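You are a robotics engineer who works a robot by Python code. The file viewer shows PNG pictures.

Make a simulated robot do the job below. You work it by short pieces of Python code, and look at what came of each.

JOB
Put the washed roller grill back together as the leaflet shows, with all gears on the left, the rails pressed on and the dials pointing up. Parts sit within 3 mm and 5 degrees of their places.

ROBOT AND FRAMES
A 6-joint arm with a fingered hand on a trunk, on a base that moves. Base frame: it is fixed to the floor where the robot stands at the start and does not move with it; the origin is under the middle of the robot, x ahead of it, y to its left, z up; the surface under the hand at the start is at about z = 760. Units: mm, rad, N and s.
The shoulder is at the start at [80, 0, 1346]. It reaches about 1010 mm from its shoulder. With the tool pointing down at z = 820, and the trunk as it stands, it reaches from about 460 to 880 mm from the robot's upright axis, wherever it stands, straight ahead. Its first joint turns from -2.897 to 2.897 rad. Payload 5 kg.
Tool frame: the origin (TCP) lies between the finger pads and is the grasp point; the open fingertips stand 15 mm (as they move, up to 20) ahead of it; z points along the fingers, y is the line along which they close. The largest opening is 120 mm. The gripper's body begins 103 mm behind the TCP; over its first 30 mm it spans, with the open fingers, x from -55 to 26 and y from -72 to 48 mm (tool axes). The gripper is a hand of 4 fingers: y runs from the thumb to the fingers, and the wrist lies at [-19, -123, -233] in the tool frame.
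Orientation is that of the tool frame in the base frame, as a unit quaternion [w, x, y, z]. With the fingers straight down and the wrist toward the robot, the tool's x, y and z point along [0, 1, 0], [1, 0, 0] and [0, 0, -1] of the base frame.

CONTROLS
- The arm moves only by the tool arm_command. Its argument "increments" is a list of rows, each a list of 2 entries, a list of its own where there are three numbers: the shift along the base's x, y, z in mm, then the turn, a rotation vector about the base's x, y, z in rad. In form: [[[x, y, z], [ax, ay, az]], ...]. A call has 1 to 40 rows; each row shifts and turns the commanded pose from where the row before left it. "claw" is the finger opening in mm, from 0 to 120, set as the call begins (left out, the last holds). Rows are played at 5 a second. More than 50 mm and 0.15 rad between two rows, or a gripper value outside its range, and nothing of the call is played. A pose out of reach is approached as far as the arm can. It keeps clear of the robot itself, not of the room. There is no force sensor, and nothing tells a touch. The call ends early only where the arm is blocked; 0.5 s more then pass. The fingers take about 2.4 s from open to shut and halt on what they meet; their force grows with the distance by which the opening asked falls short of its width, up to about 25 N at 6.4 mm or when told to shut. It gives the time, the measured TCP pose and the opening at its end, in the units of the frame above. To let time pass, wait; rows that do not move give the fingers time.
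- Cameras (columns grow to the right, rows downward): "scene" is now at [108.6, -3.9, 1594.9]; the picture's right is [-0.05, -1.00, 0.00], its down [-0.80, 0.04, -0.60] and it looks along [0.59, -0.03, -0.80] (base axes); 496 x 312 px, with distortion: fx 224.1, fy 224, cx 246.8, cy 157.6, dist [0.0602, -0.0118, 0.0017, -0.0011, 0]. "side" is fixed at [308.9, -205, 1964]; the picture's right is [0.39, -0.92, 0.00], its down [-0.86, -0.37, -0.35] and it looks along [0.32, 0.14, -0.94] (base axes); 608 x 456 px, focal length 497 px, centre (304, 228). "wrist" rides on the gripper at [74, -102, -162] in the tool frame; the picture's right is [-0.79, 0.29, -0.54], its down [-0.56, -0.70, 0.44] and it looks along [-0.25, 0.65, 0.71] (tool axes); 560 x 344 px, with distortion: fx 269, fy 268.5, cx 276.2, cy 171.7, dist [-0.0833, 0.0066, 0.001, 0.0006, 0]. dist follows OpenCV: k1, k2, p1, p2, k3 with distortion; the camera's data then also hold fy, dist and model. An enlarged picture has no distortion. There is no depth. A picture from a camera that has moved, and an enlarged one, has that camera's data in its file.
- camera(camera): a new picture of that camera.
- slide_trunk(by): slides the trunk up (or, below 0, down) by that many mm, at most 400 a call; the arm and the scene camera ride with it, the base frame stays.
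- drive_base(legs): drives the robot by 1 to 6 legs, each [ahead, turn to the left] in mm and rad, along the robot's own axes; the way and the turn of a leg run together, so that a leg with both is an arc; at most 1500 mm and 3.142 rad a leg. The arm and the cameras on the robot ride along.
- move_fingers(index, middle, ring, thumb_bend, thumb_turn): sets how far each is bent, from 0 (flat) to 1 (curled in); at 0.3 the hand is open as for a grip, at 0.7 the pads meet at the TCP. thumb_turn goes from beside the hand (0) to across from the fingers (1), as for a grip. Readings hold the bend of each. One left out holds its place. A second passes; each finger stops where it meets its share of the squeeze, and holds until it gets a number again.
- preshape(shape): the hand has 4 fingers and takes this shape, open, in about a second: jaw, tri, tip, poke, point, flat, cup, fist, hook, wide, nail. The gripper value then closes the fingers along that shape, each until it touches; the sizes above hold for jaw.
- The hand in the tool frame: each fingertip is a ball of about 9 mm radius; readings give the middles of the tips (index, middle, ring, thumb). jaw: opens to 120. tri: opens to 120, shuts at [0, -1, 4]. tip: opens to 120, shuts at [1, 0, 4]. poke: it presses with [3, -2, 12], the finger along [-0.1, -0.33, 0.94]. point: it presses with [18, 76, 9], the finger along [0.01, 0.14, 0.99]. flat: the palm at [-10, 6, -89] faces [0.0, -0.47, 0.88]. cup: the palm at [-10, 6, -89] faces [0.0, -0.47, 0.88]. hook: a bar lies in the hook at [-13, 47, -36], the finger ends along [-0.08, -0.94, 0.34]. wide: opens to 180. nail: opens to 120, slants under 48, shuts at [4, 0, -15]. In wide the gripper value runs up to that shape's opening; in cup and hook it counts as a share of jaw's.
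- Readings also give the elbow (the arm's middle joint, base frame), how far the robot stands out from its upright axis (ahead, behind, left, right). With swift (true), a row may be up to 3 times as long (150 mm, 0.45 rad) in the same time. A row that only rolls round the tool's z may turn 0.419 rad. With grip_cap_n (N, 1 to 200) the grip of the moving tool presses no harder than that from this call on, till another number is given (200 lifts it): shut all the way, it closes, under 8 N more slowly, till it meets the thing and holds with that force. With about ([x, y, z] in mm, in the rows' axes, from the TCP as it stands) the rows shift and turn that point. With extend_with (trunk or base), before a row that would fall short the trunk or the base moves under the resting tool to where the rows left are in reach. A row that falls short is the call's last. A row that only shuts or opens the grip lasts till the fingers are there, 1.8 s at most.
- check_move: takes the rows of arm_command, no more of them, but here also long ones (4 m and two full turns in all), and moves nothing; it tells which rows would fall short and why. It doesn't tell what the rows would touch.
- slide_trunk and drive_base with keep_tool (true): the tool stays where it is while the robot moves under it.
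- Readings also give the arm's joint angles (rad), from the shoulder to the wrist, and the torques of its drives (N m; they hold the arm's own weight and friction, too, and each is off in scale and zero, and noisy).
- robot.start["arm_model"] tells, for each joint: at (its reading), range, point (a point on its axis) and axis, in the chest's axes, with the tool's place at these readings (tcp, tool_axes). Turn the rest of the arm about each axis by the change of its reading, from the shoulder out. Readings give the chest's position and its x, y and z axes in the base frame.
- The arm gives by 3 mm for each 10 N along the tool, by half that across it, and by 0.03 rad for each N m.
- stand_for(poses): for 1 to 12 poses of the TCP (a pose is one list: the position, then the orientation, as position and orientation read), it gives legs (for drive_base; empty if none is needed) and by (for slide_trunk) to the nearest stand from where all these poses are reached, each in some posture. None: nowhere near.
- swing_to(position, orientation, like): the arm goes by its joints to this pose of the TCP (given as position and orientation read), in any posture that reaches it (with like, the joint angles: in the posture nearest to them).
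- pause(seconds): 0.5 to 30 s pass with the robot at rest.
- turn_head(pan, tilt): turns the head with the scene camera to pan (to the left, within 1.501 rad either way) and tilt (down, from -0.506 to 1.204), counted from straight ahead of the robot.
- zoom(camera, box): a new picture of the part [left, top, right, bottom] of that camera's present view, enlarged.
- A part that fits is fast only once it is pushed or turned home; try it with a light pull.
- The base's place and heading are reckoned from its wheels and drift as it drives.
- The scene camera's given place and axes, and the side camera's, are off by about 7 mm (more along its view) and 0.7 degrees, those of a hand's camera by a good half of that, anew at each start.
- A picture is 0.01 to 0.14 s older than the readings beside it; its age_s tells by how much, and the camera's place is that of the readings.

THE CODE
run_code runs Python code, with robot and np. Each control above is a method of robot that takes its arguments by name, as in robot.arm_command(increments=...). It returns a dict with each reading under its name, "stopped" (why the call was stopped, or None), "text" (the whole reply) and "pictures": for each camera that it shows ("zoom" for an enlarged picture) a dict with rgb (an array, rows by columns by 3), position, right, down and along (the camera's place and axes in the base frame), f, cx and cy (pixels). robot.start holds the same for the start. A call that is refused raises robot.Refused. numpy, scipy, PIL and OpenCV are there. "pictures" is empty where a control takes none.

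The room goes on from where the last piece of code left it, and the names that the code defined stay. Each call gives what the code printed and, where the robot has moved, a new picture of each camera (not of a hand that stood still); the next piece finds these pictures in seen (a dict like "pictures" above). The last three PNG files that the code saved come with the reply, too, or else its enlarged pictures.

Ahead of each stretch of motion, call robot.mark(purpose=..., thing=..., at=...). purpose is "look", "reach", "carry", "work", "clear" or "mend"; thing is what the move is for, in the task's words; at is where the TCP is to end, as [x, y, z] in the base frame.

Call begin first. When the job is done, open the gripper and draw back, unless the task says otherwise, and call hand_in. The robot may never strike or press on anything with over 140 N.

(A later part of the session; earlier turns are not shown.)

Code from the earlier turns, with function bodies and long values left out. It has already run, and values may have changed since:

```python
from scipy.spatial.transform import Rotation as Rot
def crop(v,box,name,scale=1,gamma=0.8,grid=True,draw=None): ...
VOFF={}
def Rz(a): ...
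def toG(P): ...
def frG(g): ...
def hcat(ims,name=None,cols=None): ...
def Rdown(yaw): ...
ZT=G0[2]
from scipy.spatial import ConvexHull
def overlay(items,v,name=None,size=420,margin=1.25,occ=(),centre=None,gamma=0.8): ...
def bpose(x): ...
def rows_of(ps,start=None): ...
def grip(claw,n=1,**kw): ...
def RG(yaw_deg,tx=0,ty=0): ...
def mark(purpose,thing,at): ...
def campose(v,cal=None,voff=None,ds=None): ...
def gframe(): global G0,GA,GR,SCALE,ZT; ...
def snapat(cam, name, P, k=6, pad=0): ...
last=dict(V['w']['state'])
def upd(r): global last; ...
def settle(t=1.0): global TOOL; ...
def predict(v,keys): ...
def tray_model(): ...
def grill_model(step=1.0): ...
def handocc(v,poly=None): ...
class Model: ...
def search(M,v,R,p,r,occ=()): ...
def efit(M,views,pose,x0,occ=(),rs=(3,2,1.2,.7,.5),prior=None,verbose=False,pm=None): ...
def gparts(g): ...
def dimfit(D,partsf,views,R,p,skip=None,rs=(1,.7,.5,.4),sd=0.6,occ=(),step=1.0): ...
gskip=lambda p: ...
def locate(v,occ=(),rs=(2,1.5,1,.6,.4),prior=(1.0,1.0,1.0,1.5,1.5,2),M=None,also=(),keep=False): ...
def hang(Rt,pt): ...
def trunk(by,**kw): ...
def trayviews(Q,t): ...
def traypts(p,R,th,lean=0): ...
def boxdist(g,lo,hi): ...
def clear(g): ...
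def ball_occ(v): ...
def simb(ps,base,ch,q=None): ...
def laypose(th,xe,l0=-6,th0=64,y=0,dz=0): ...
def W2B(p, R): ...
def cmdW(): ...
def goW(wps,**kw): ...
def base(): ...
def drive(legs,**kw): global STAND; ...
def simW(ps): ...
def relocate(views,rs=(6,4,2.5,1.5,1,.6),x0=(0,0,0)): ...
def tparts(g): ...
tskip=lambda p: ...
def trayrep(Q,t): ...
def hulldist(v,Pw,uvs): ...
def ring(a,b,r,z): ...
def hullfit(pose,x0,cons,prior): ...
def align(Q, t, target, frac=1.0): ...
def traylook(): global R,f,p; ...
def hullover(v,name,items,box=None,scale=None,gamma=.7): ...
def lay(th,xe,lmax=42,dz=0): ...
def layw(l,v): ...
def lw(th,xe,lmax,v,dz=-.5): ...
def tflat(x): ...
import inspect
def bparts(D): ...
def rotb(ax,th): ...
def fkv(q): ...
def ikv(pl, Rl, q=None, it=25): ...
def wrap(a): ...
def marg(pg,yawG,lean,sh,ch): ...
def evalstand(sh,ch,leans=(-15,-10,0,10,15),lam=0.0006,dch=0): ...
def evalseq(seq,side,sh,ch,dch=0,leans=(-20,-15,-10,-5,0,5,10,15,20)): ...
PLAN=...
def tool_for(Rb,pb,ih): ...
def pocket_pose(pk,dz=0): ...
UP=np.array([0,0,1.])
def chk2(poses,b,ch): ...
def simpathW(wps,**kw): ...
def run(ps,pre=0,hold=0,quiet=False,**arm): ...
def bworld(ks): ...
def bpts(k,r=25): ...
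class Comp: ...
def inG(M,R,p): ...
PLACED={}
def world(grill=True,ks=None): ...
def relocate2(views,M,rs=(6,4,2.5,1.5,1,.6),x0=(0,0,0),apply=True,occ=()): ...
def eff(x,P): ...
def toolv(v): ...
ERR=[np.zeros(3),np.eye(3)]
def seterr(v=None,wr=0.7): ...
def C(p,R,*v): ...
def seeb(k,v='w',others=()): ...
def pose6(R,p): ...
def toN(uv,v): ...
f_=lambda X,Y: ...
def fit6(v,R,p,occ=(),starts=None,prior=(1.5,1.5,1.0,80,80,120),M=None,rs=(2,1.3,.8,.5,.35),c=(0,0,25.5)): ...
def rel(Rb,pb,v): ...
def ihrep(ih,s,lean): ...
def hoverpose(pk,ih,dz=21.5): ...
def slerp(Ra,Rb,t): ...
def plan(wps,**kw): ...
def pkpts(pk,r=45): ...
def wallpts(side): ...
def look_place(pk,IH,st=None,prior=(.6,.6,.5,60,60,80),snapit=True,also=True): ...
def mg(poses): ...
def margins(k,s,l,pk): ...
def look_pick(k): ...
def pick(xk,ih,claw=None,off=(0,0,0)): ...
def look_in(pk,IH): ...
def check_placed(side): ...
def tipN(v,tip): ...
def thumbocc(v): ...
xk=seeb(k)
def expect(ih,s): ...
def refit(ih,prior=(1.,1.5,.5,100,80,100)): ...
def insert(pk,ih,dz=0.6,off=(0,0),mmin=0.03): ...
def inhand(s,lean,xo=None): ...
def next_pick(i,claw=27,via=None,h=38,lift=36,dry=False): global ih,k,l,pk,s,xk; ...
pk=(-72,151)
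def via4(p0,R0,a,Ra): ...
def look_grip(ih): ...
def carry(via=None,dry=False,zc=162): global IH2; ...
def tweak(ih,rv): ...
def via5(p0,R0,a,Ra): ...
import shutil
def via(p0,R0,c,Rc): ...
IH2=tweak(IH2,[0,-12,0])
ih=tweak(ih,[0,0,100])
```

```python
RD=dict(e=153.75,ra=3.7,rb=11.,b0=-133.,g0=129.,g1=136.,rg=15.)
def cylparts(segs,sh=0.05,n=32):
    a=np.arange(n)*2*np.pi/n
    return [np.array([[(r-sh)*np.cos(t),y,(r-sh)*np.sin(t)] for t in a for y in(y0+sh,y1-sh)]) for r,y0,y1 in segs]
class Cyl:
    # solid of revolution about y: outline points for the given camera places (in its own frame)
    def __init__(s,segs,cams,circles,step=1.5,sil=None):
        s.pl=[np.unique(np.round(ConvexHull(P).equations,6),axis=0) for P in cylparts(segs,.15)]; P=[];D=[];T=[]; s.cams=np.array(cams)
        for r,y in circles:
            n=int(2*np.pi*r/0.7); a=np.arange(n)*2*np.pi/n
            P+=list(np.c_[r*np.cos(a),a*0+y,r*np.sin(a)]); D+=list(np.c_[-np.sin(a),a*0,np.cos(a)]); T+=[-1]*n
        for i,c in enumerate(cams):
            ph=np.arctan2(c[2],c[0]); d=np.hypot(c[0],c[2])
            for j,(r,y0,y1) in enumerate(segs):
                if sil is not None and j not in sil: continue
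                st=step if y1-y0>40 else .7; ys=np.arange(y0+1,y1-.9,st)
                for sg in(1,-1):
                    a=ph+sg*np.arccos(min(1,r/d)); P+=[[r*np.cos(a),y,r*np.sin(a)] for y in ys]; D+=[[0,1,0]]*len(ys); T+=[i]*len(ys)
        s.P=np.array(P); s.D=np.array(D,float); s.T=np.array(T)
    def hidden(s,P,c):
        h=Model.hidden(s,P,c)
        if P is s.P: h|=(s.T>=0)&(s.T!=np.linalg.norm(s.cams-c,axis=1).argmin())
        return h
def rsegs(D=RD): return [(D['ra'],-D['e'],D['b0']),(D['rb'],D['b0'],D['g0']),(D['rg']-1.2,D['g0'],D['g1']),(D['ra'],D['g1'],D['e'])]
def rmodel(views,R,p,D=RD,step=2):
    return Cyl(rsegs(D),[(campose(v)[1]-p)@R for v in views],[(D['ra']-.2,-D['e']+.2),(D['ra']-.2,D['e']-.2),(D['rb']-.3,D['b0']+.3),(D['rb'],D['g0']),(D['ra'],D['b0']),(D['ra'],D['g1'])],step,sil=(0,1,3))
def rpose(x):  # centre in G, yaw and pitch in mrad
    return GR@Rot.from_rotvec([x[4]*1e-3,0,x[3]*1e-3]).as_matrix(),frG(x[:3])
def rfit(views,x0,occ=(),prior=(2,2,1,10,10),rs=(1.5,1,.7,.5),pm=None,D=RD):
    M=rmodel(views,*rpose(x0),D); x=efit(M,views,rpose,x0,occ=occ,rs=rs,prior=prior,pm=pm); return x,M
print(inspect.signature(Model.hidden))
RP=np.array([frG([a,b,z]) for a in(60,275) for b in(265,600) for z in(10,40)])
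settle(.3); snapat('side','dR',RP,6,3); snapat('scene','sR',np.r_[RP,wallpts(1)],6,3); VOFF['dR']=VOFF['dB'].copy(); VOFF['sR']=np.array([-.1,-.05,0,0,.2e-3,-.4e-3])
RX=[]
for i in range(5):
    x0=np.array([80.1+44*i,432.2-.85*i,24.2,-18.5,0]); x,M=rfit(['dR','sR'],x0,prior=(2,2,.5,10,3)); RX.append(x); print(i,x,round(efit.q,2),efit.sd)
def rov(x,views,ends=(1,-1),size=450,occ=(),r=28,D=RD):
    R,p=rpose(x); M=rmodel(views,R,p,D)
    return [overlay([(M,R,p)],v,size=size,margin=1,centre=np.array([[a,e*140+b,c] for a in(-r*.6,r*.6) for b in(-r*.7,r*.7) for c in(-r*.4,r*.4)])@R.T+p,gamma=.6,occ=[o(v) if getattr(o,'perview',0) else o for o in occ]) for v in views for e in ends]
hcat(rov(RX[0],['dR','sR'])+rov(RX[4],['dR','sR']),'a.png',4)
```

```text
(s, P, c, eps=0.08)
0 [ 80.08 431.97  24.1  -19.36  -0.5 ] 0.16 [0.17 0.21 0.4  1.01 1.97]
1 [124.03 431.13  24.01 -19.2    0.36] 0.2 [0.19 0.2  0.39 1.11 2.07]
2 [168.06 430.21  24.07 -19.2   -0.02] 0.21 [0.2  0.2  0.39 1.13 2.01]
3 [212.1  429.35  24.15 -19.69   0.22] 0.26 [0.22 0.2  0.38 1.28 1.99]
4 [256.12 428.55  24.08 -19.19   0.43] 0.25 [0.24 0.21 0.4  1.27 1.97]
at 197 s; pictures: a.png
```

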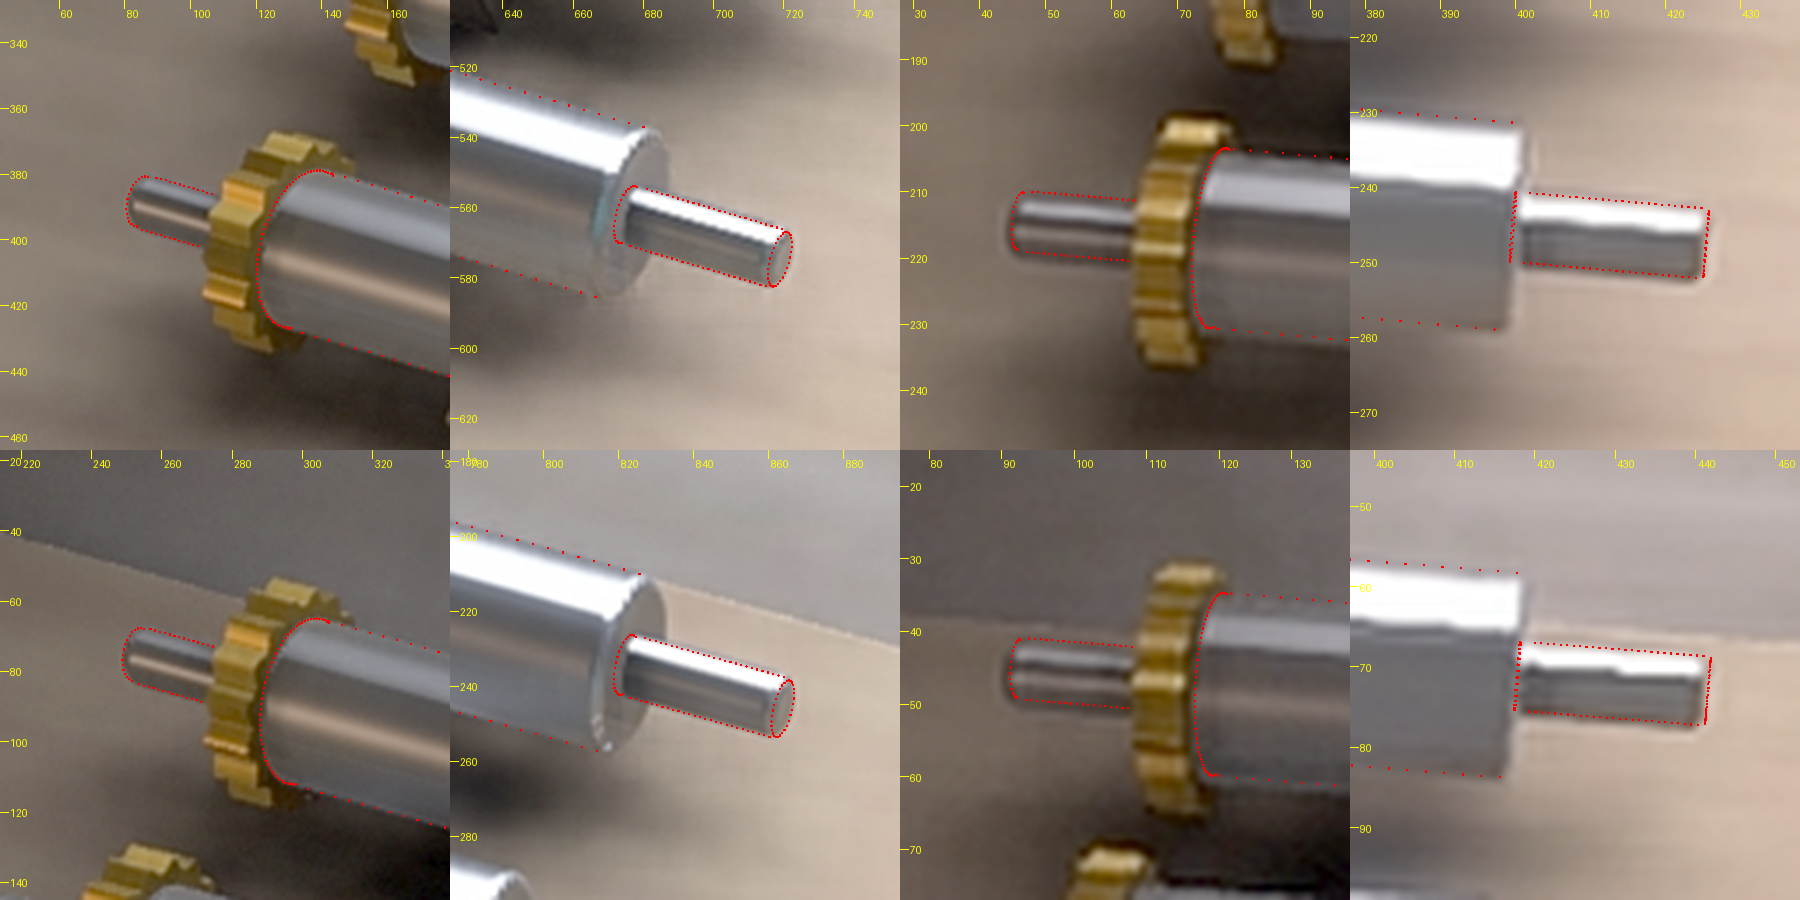

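```python
def rmodel(views,R,p,D=RD,step=2):
    return Cyl(rsegs(D),[(campose(v)[1]-p)@R for v in views],[(D['ra']-.1,-D['e']+.15),(D['ra']-.1,D['e']-.15),(D['rb']-.1,D['b0']+.15),(D['rb'],D['g0']),(D['ra'],D['b0']),(D['ra'],D['g1'])],step,sil=(0,1,3))
YG=6.
def rtool(x,tau,ih=None):
    # tool pose for the roller pose x; ih: (point of the axis in the tool at roller y=0, direction of the axis in the tool)
    c,d=ih or (np.array([-YG,.7,3.5]),np.array([1.,0,0])); R,p=rpose(x)
    ax=np.cross(d,[1,0,0]); n=np.linalg.norm(ax); Rcor=np.eye(3) if n<1e-9 else Rot.from_rotvec(ax/n*np.arcsin(n)).as_matrix()
    Rt=R@Rdown(0)@Rot.from_rotvec([-np.radians(tau),0,0]).as_matrix()@Rcor
    return p-Rt@c,Rt
def mgb(poses,b,ch):
    B=Rz(b[2]); ps=[W2B(p,R) for p,R in poses]
    m,q=ikv(np.array([B.T@(p-[b[0],b[1],ch]) for p,R in ps]),np.array([B.T@R for p,R in ps])); return m.round(2),q
for ch in(1471,1440,1410,1380):
    print(ch,'pick',mgb([rtool(RX[i],16) for i in range(5)],base(),ch)[0],'high',mgb([rtool(RX[i]+[0,-60,120,0,0],20) for i in range(5)],base(),ch)[0],
      'place',mgb([rtool([72-36*i,0,103.5,0,0],35) for i in range(5)],base(),ch)[0],'hover',mgb([rtool([72-36*i,0,150,0,0],35) for i in range(5)],base(),ch)[0])
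print(mgb([rtool([72-36*i,0,103.5,0,0],35) for i in range(5)],base(),1440)[1])
```

```text
Traceback (most recent call last):
  File "code139", line 14, in <module>
    print(ch,'pick',mgb([rtool(RX[i],16) for i in range(5)],base(),ch)[0],'high',mgb([rtool(RX[i]+[0,-60,120,0,0],20) for i in range(5)],base(),ch)[0],
                         ~~~~~^^^^^^^^^^
  File "code139", line 8, in rtool
    Rt=R@Rdown(0)@Rot.from_rotvec([-np.radians(tau),0,0]).as_matrix()@Rcor
         ~~~~~^^^
  File "code14", line 26, in Rdown
    def Rdown(yaw): return Rz(yaw)@RD
                           ~~~~~~~^~~
ValueError: matmul: Input operand 1 does not have enough dimensions (has 0, gufunc core with signature (n?,k),(k,m?)->(n?,m?) requires 1)
at 197 s; pictures: none, as the robot has not moved
```

```python
RDIM=RD; RD=np.array([[0,1,0],[1,0,0],[0,0,-1.]])
print(Rdown(0),RG(90))
for ch in(1471,1440,1410,1380):
    print(ch,'pick',mgb([rtool(RX[i],16) for i in range(5)],base(),ch)[0],'high',mgb([rtool(RX[i]+[0,-60,120,0,0],20) for i in range(5)],base(),ch)[0],
      'place',mgb([rtool([72-36*i,0,103.5,0,0],35) for i in range(5)],base(),ch)[0],'hover',mgb([rtool([72-36*i,0,150,0,0],35) for i in range(5)],base(),ch)[0])
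print(mgb([rtool([72-36*i,0,103.5,0,0],35) for i in range(5)],base(),1440)[1])
```

```text
[[ 0.  1.  0.]
 [ 1.  0.  0.]
 [ 0.  0. -1.]] [[-0.99 -0.11  0.  ]
 [-0.11  0.99  0.  ]
 [ 0.    0.   -1.  ]]
1471 pick [ 0.3   0.42  0.55  0.36 -1.  ] high [0.21 0.32 0.43 0.54 0.67] place [0.43 0.36 0.29 0.24 0.19] hover [0.4  0.34 0.27 0.22 0.17]
1440 pick [0.29 0.4  0.52 0.55 0.2 ] high [0.22 0.33 0.43 0.55 0.67] place [0.41 0.34 0.28 0.22 0.17] hover [0.4  0.33 0.27 0.22 0.17]
1410 pick [0.28 0.39 0.5  0.63 0.42] high [0.24 0.34 0.44 0.55 0.67] place [0.4  0.33 0.27 0.22 0.17] hover [0.4  0.33 0.27 0.22 0.17]
1380 pick [0.28 0.38 0.49 0.61 0.57] high [0.26 0.36 0.46 0.57 0.68] place [0.39 0.33 0.27 0.22 0.17] hover [0.4  0.34 0.28 0.23 0.18]
[[ 1.38  0.21  0.    1.3   1.18 -0.79 -1.33]
 [ 1.44  0.14  0.    1.39  1.18 -0.85 -1.34]
 [ 1.5   0.08  0.    1.47  1.19 -0.91 -1.35]
 [ 1.58  0.02  0.    1.53  1.2  -0.98 -1.37]
 [ 1.66 -0.03  0.    1.59  1.21 -1.06 -1.4 ]]
at 197 s; pictures: none, as the robot has not moved
```

```python
def chkW(poses,ch=None):
    return chk2([W2B(p,R) for p,R in poses],base(),ch or last['chest position'][2])
for i in (0,4):
    print(chkW([rtool([0,100,170,0,0],10),rtool(RX[i]+[0,0,60,0,0],16),rtool(RX[i],16),rtool(RX[i]+[0,-60,120,0,0],20),rtool([72-36*i,0,150,0,0],35),rtool([72-36*i,0,103.5,0,0],35),rtool([72-36*i-25,0,140,0,0],35),rtool([0,200,150,0,0],25)],1421))
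```

```text
every row is in reach
every row is in reach
at 197 s; pictures: scene, wrist, side
```

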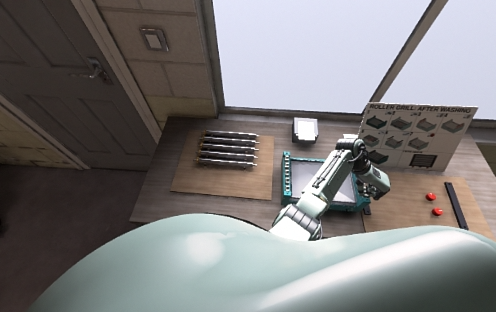

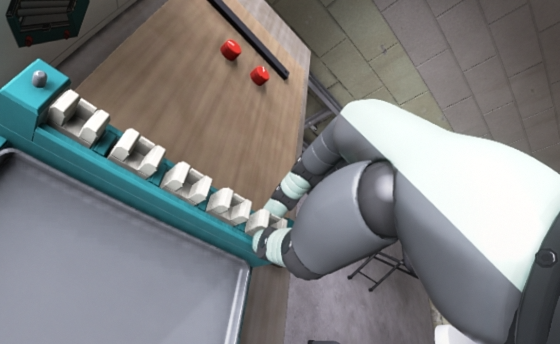

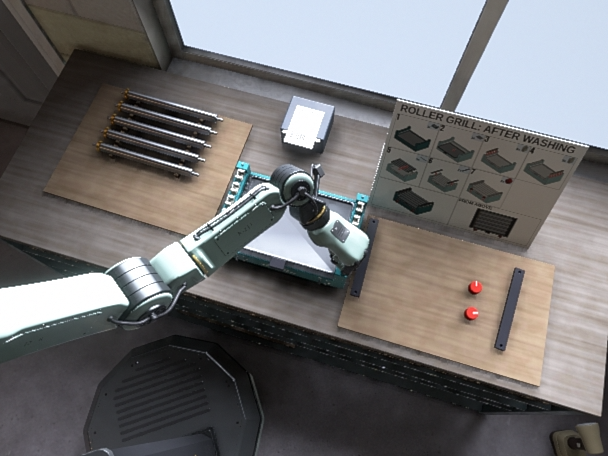

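```python
p0,R0=cmdW(); mark('clear','bearing',p0+50*UP)
ps=plan([(p0+50*UP+GR@[4,4,0],R0,25)]); run(ps,pre=2,claw=30)
PLACED[pk]=pocket_pose(pk)
ERR[0]=GR@np.array([.5,-3.3,.8]); ERR[1]=np.eye(3)
a,Ra=rtool(RX[0],16); mark('reach','roller',a)
upd(robot.preshape(shape='tri'))
p0,R0=cmdW(); h=a-Ra[:,2]*38+50*UP; m=p0+(h-p0)*.6; m[2]=ZT+160
ps=plan([(m,slerp(R0,Ra,.7)),C(h,Ra)]); print(np.array([toG(p) for p,R in ps]).round(0).astype(int).tolist())
run(ps,claw=29); trunk(-50)
settle(.8); print(last['fingertips'],last['bend'])
R,p=rpose(RX[0]); snapat('wrist','w',np.array([[a_,b,0] for a_ in(-20,65) for b in(-30,165)])@R.T+p,4,5); VOFF['w']=np.zeros(6)
overlay([(rmodel(['w'],*rpose(x)),*rpose(x)) for x in RX[:2]],'w','a.png',size=1200,margin=1,centre=np.array([[a_,b,0] for a_ in(-20,65) for b in(-30,165)])@R.T+p,gamma=.6)
check_placed(-1)
```

```text
4 rows, least margin 0.43 at 3
t 199.5 stop None pos [ 652.3 -152.1  929.1] G [ -62.34 -145.83  164.75] err [ 3.1  -3.36  0.98] [-0.51  7.07 -3.02] w 29.7 chest [114.2, 192.0, 1470.5]
16 rows, least margin 0.44 at 0
[[-61, -124, 164], [-52, -87, 163], [-44, -50, 163], [-35, -13, 162], [-26, 23, 162], [-18, 60, 162], [-9, 97, 161], [-1, 134, 161], [8, 171, 160], [18, 212, 157], [27, 254, 150], [37, 296, 142], [46, 337, 133], [56, 379, 125], [65, 421, 116], [69, 438, 113]]
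t 204.2 stop None pos [725.  441.3 878.4] G [ 72.51 436.6  114.05] err [ 3.33 -1.    1.05] [-8.51 -0.87 -9.26] w 29.1 chest [113.9, 191.9, 1470.5]
t 205.4 stop None pos [724.  440.1 827. ] G [ 71.38 435.51  62.65] err [ 2.33 -2.2  -0.35] [-5.91 -0.56 -7.52] w 29.1 chest [114.4, 193.2, 1420.1]
[[11.2, 23.1, 4.5], [-12.3, 24.9, 4.4], [-33.9, -9.0, -65.2], [0.2, -24.0, 3.6]] [0.6, 0.6, 0.95, 0.61, 1.0]
med 0.052 n 1049 q 0.24 sd [0.81 0.85 0.88 0.98 0.85 1.04]
s voff [-0.16  0.04 -0.12  0.22  0.33 -0.54]
at 205 s; pictures: scene, wrist, side, a.png, b.png
```

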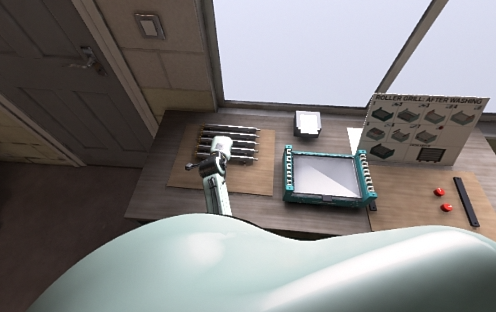

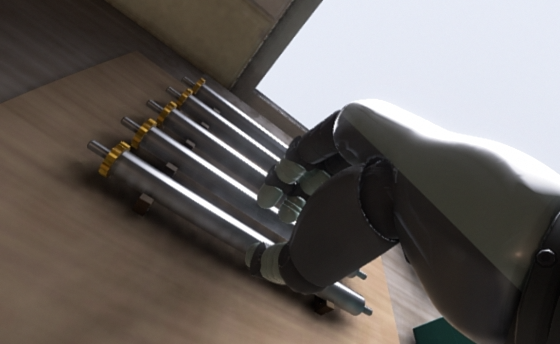

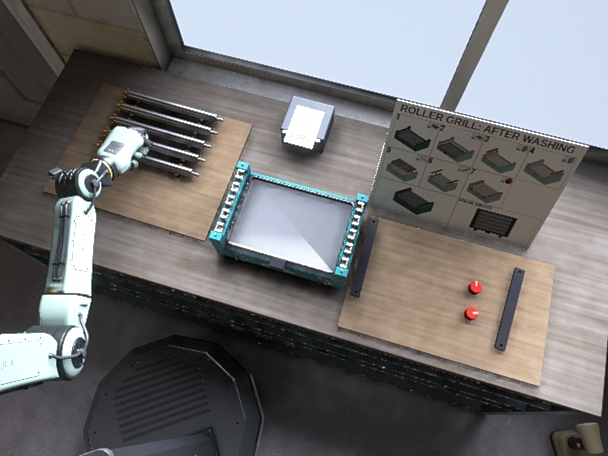

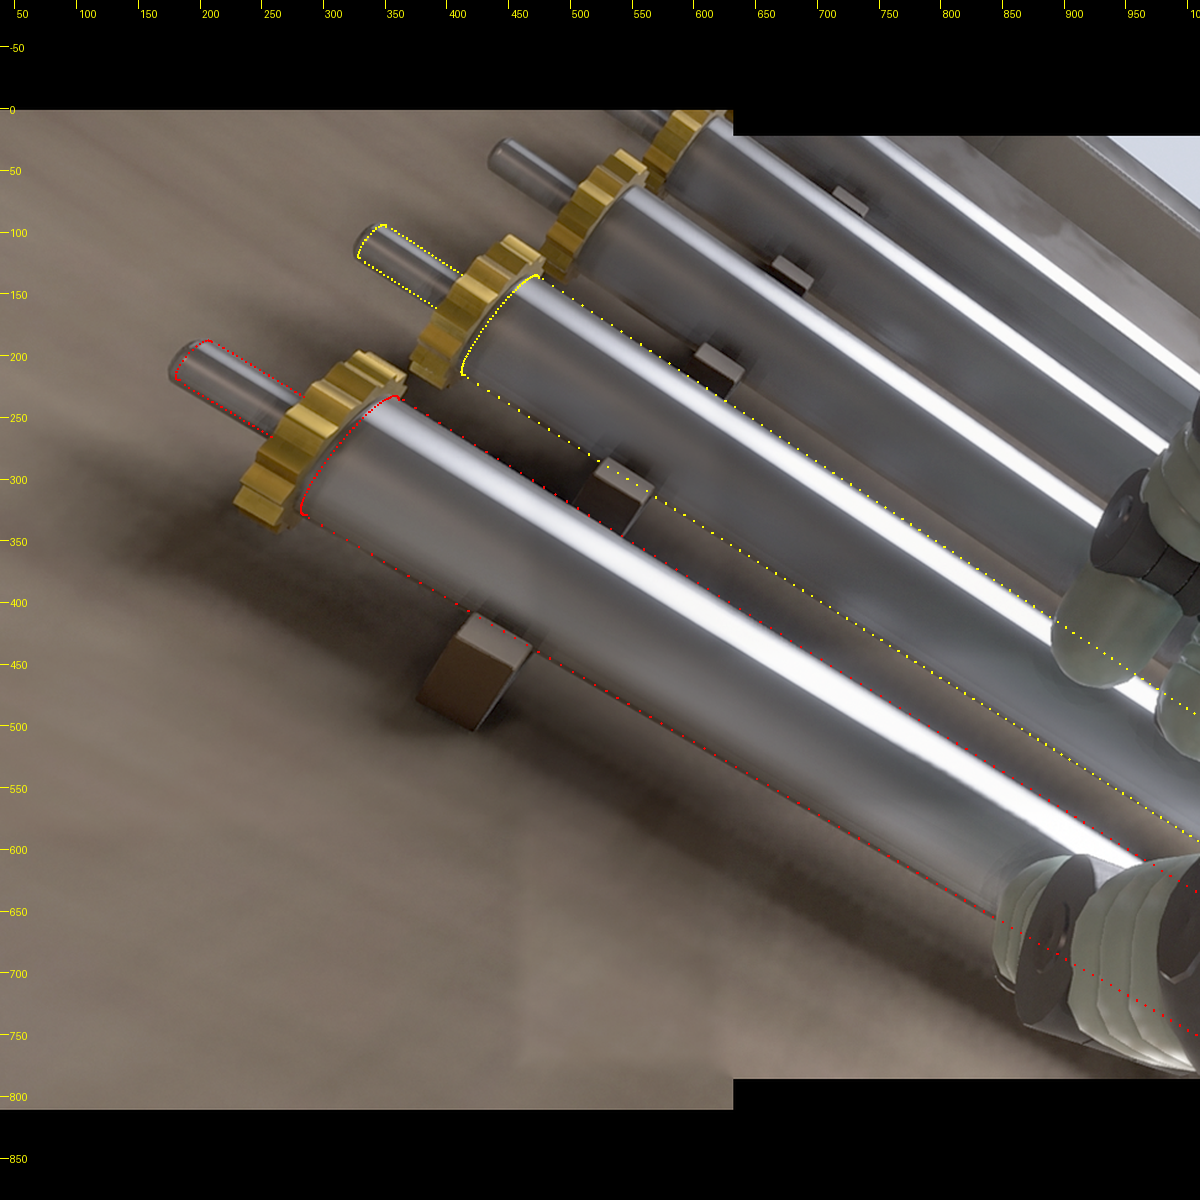

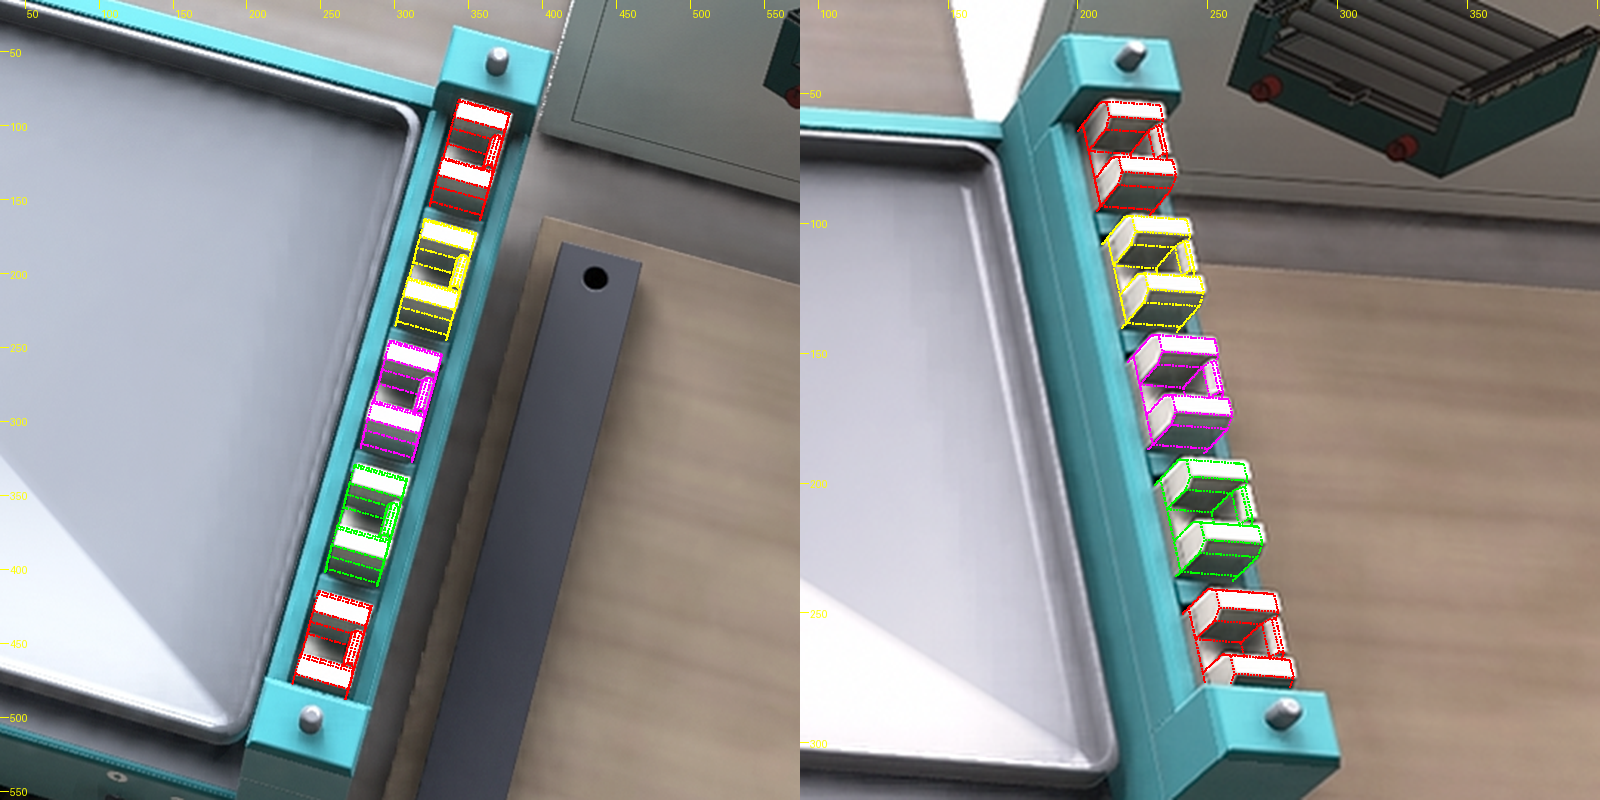

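```python
TRI_POLY=np.array([[700,60],[350,88],[300,130],[268,165],[252,190],[252,210],[270,228],[241,245],[240,275],[280,300],[320,300],[400,255],[480,400],[700,400]],np.float32)
def triocc(v): return handocc(v,TRI_POLY)
triocc.perview=1
def rollpts(x,a=(-18,18)):
    R,p=rpose(x); return np.array([[a_,b,0] for a_ in a for b in(-160,0,160)])@R.T+p
def look_roller(i):
    snapat('wrist','w',rollpts(RX[i]),3,5); VOFF['w']=np.zeros(6)
    x,M=rfit(['w'],RX[i],[triocc],prior=(2,2,.3,4,2),rs=(2.5,1.5,1,.7,.5)); print('shift',x-RX[i],round(efit.q,2),efit.sd); seterr('w')
    hcat(rov(x,['w'],size=600,occ=[triocc],r=36),'a.png'); return x
xr=look_roller(0)
```

```text
shift [-0.69  0.98  0.06 -1.26 -0.06] 0.27 [0.18 0.13 0.19 1.47 1.57]
err G [ 0.81 -1.67  1.41] [-5.98  1.85 -7.49]
at 205 s; pictures: a.png
```

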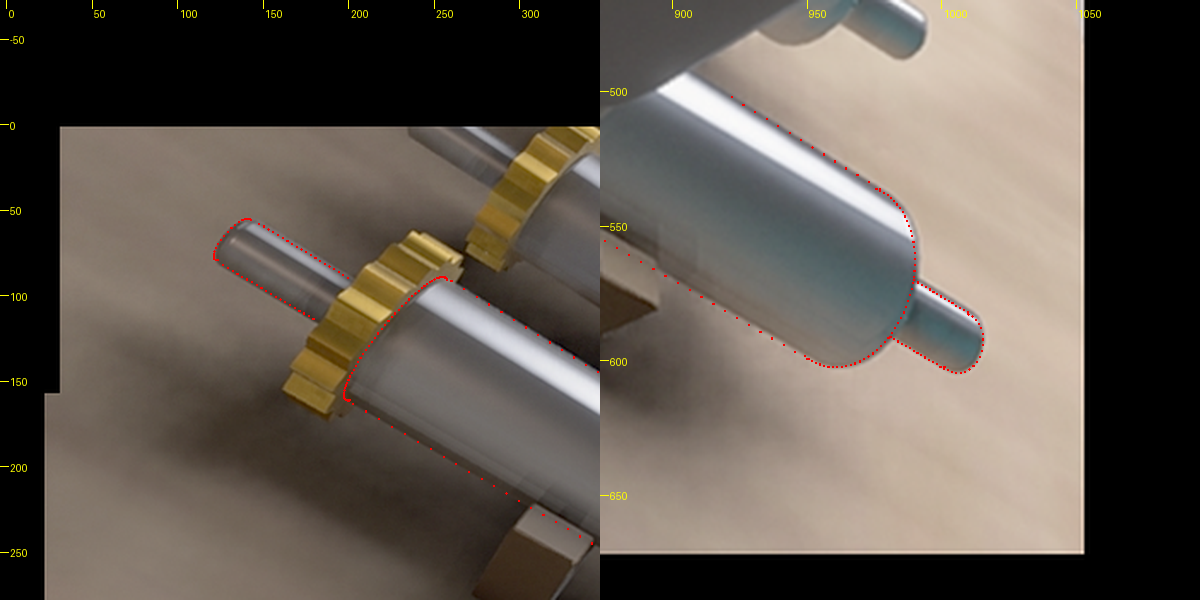

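```python
IHR=(np.array([-YG,.4,3.5]),np.array([1.,0,0]))
def rpick(xr,tau=16):
    a,Ra=rtool(xr,tau,IHR); p0,R0=cmdW(); h=-(p0+ERR[0]-a)@Ra[:,2]
    ps=[W2B(*C(a-z*Ra[:,2],Ra)) for z in(h-7,h*.52,h*.25,h*.08,0)]
    run(ps,quiet=True); print(last['fingertips']); grip(0,1,grip_cap_n=200)
tq0=np.array(last['joint torques'])
rpick(xr)
settle(.6); print(last['joint torques'])
snapat('wrist','w',rollpts(RX[0]),3,5); VOFF['w']=np.zeros(6)
x,M=rfit(['w'],xr,[triocc],prior=(2,2,.5,10,4),rs=(2.5,1.5,1,.7,.5)); print('shift',x-xr,round(efit.q,2),efit.sd)
def rrel(x,v):
    R,p=rpose(x); Rt,pt=toolv(v); return Rt.T@(p-pt),Rt.T@R[:,1]
print(rrel(x,'w'))
overlay([(M,*rpose(x))],'w','a.png',size=1200,margin=1.05,gamma=.6,occ=[triocc('w')])
```

```text
[[11.2, 23.1, 4.5], [-12.3, 24.9, 4.4], [-33.9, -9.0, -65.2], [0.3, -24.2, 2.8]]
t 207.8 stop None pos [732.2 440.7 789.1] G [ 79.6  435.24  24.75] err [ 0.72 -1.73 -1.25] [-7.81 -2.6  -6.88] w 20.1 chest [114.6, 193.3, 1420.2]
[[11.4, 17.1, 4.5], [-10.9, 17.2, 3.8], [-32.6, -8.2, -68.6], [-0.4, -17.8, 2.3]] [0.65, 0.65, 0.97, 0.63, 1.0]
[-0.11, 13.05, 0.21, 9.91, -0.23, 1.62, 0.12]
shift [ 0.05  0.72 -0.5   4.04  0.4 ] 0.38 [0.23 0.21 0.2  2.64 2.36]
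(array([-6.  , -0.3 ,  1.51]), array([ 1.  , -0.  , -0.01]))
at 208 s; pictures: scene, wrist, side, a.png
```

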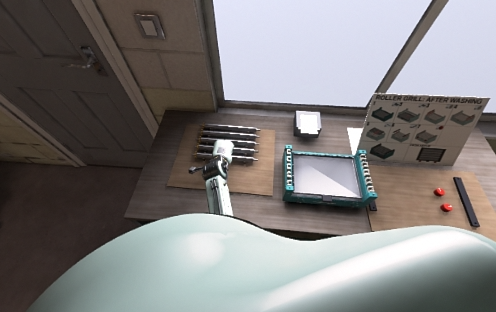

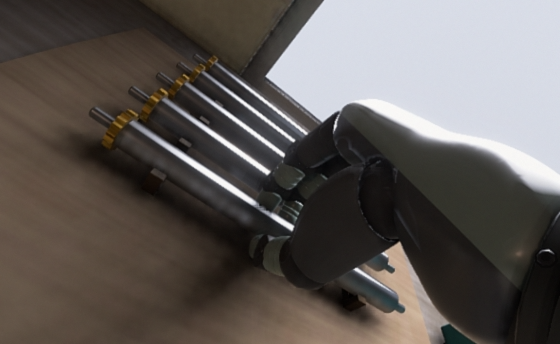

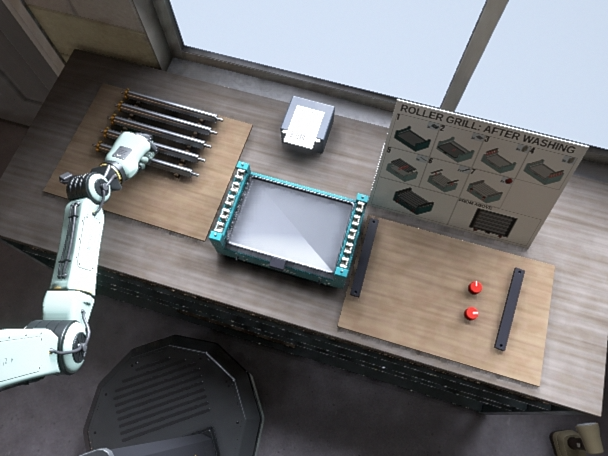

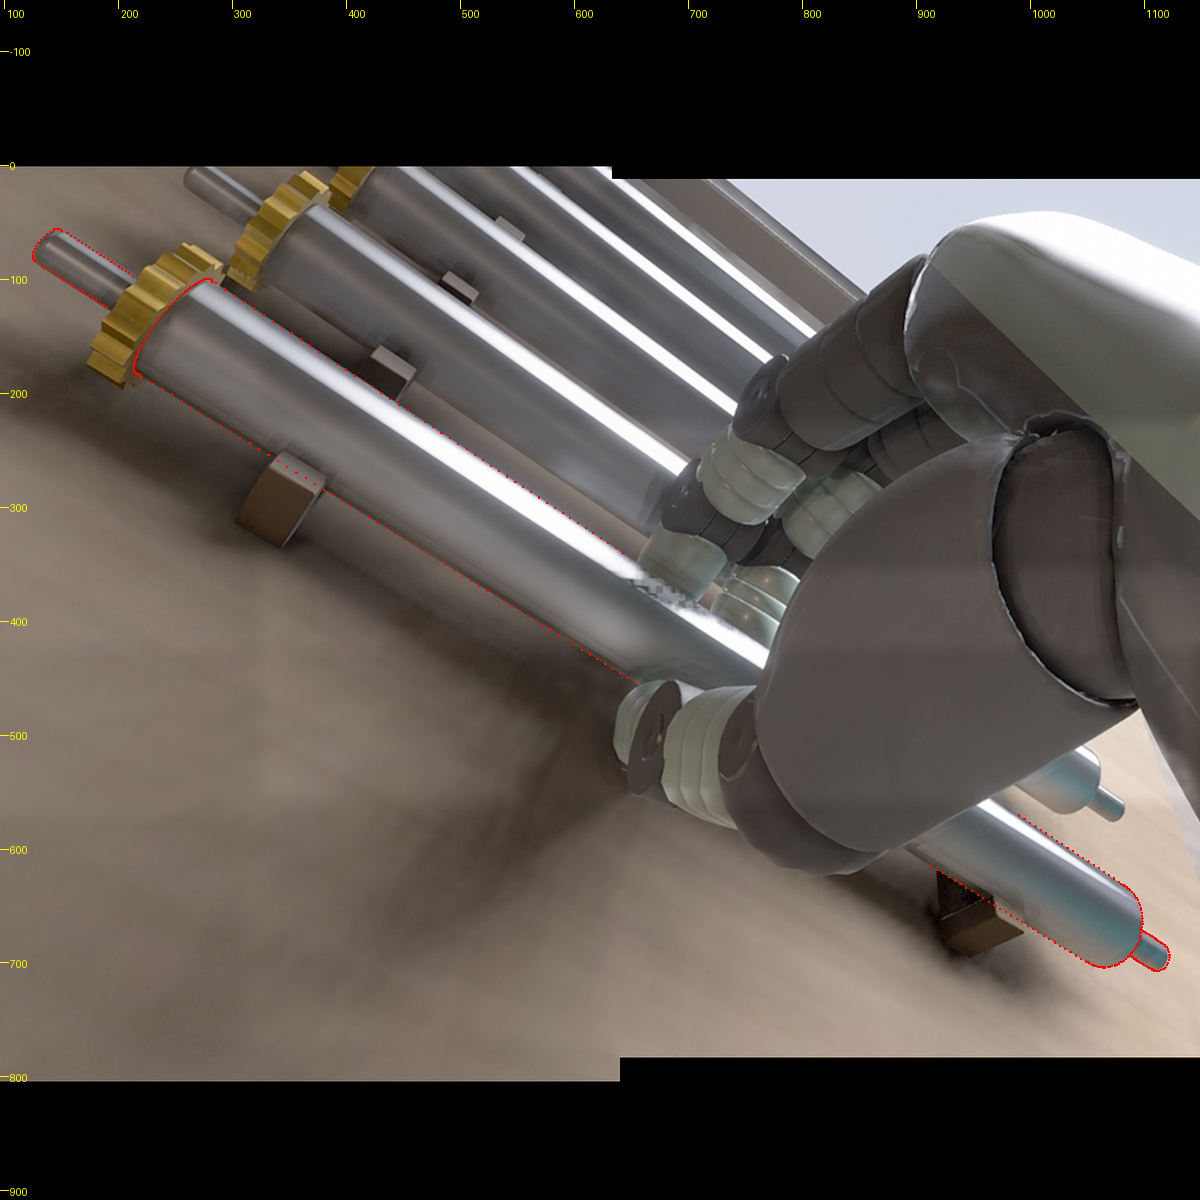

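```python
IH=rrel(x,'w'); IH=(IH[0],IH[1]/np.linalg.norm(IH[1]))
mark('carry','roller',rtool([72,0,103.5,0,0],25,IH)[0])
ERR[0]=GR@np.array([.5,-2.6,.6])
p0,R0=cmdW()
ps=plan([(p0+25*UP,R0,14),C(*rtool([78,385,145,-10,0],19,IH),35)])
run(ps); settle(.6); print(last['fingertips'],last['joint torques'])
def rheld(IH,v):
    Rt,pt=toolv(v); p=pt+Rt@IH[0]; d=(Rt@IH[1])@GR; return np.r_[toG(p),-d[0]*1e3,d[2]*1e3]
Rt,pt=settle(0); 
x0=np.r_[toG(pt+Rt@IH[0]),0,0]
snapat('wrist','w',rollpts(x0,(-25,25)),3,5); VOFF['w']=np.zeros(6); x0=rheld(IH,'w')
snapat('side','d',rollpts(x0,(-25,25)),6,3); VOFF['d']=VOFF['dB'].copy()
hcat(rov(x0,['w','d'],size=450,occ=[triocc],r=45),'a.png'); print(x0)
```

```text
6 rows, least margin 0.7 at 5
t 209.5 stop None pos [739.8 392.9 912.1] G [ 82.12 386.9  147.75] err [ 3.46 -2.76  1.86] [-0.68  0.09 -7.94] w 0.4 chest [114.4, 193.2, 1420.2]
[[11.6, 10.6, 5.4], [-10.8, 9.0, 5.1], [-32.5, -8.4, -66.3], [0.4, -10.6, 3.1]] [-0.28, 13.69, 0.35, 9.26, -0.17, 2.07, 0.2]
[ 80.98 385.3  146.45 -13.65   2.5 ]
at 210 s; pictures: scene, wrist, side, a.png
```

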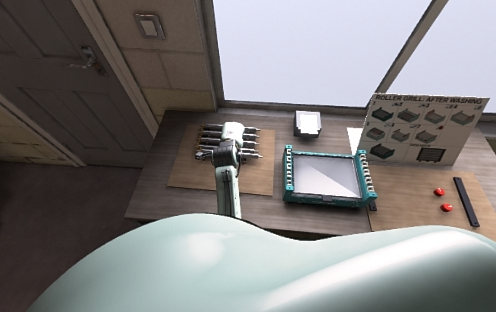

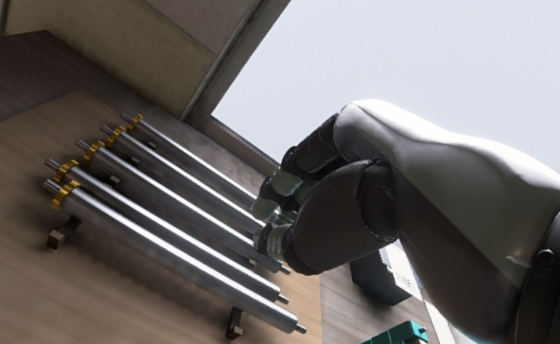

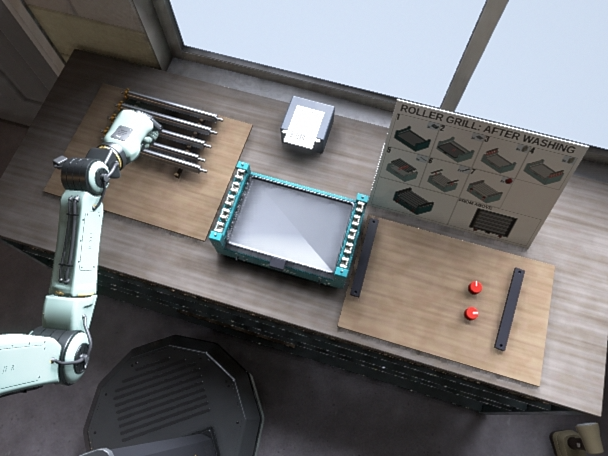

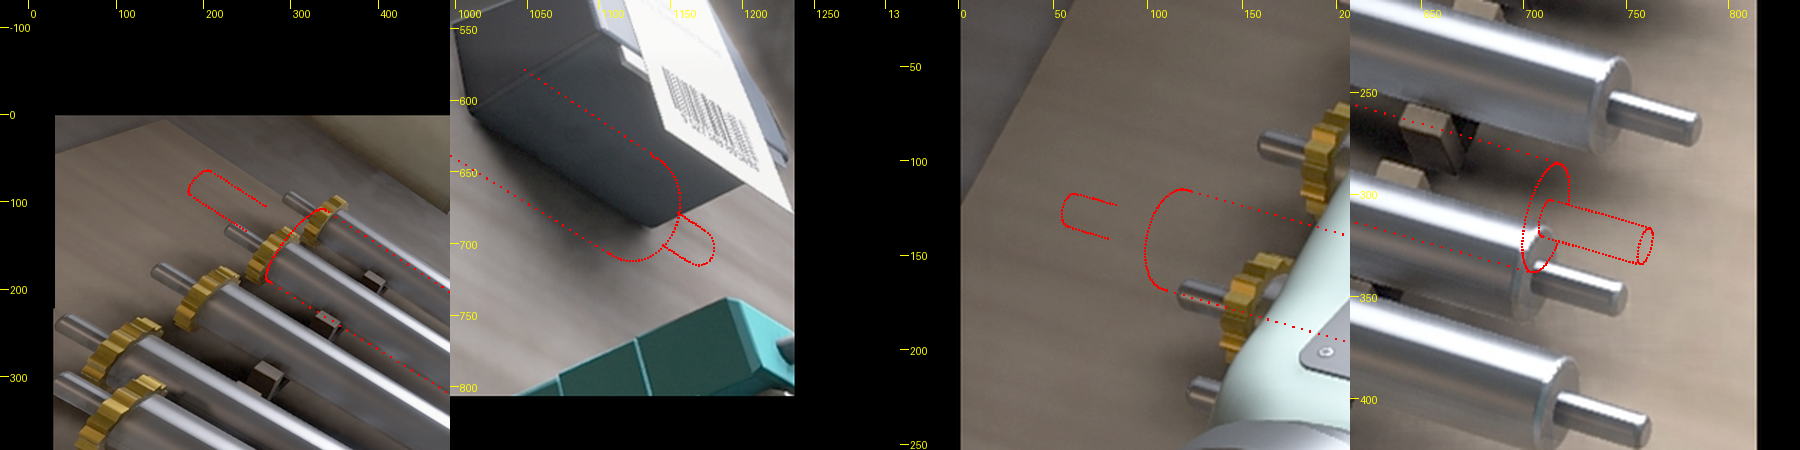

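```python
snapat('side','dR',RP,6,3); snapat('scene','sR',np.r_[RP,wallpts(1)],6,3); VOFF['dR']=VOFF['dB'].copy(); VOFF['sR']=VOFF['s'].copy()
snapat('wrist','w',RP,3,5); VOFF['w']=np.zeros(6)
crop('dR',None,'a.png',1.4); crop('w',None,'b.png',1.3,gamma=.6); crop('sR',None,'c.png',2)
```

```text
at 210 s; pictures: a.png, b.png, c.png
```

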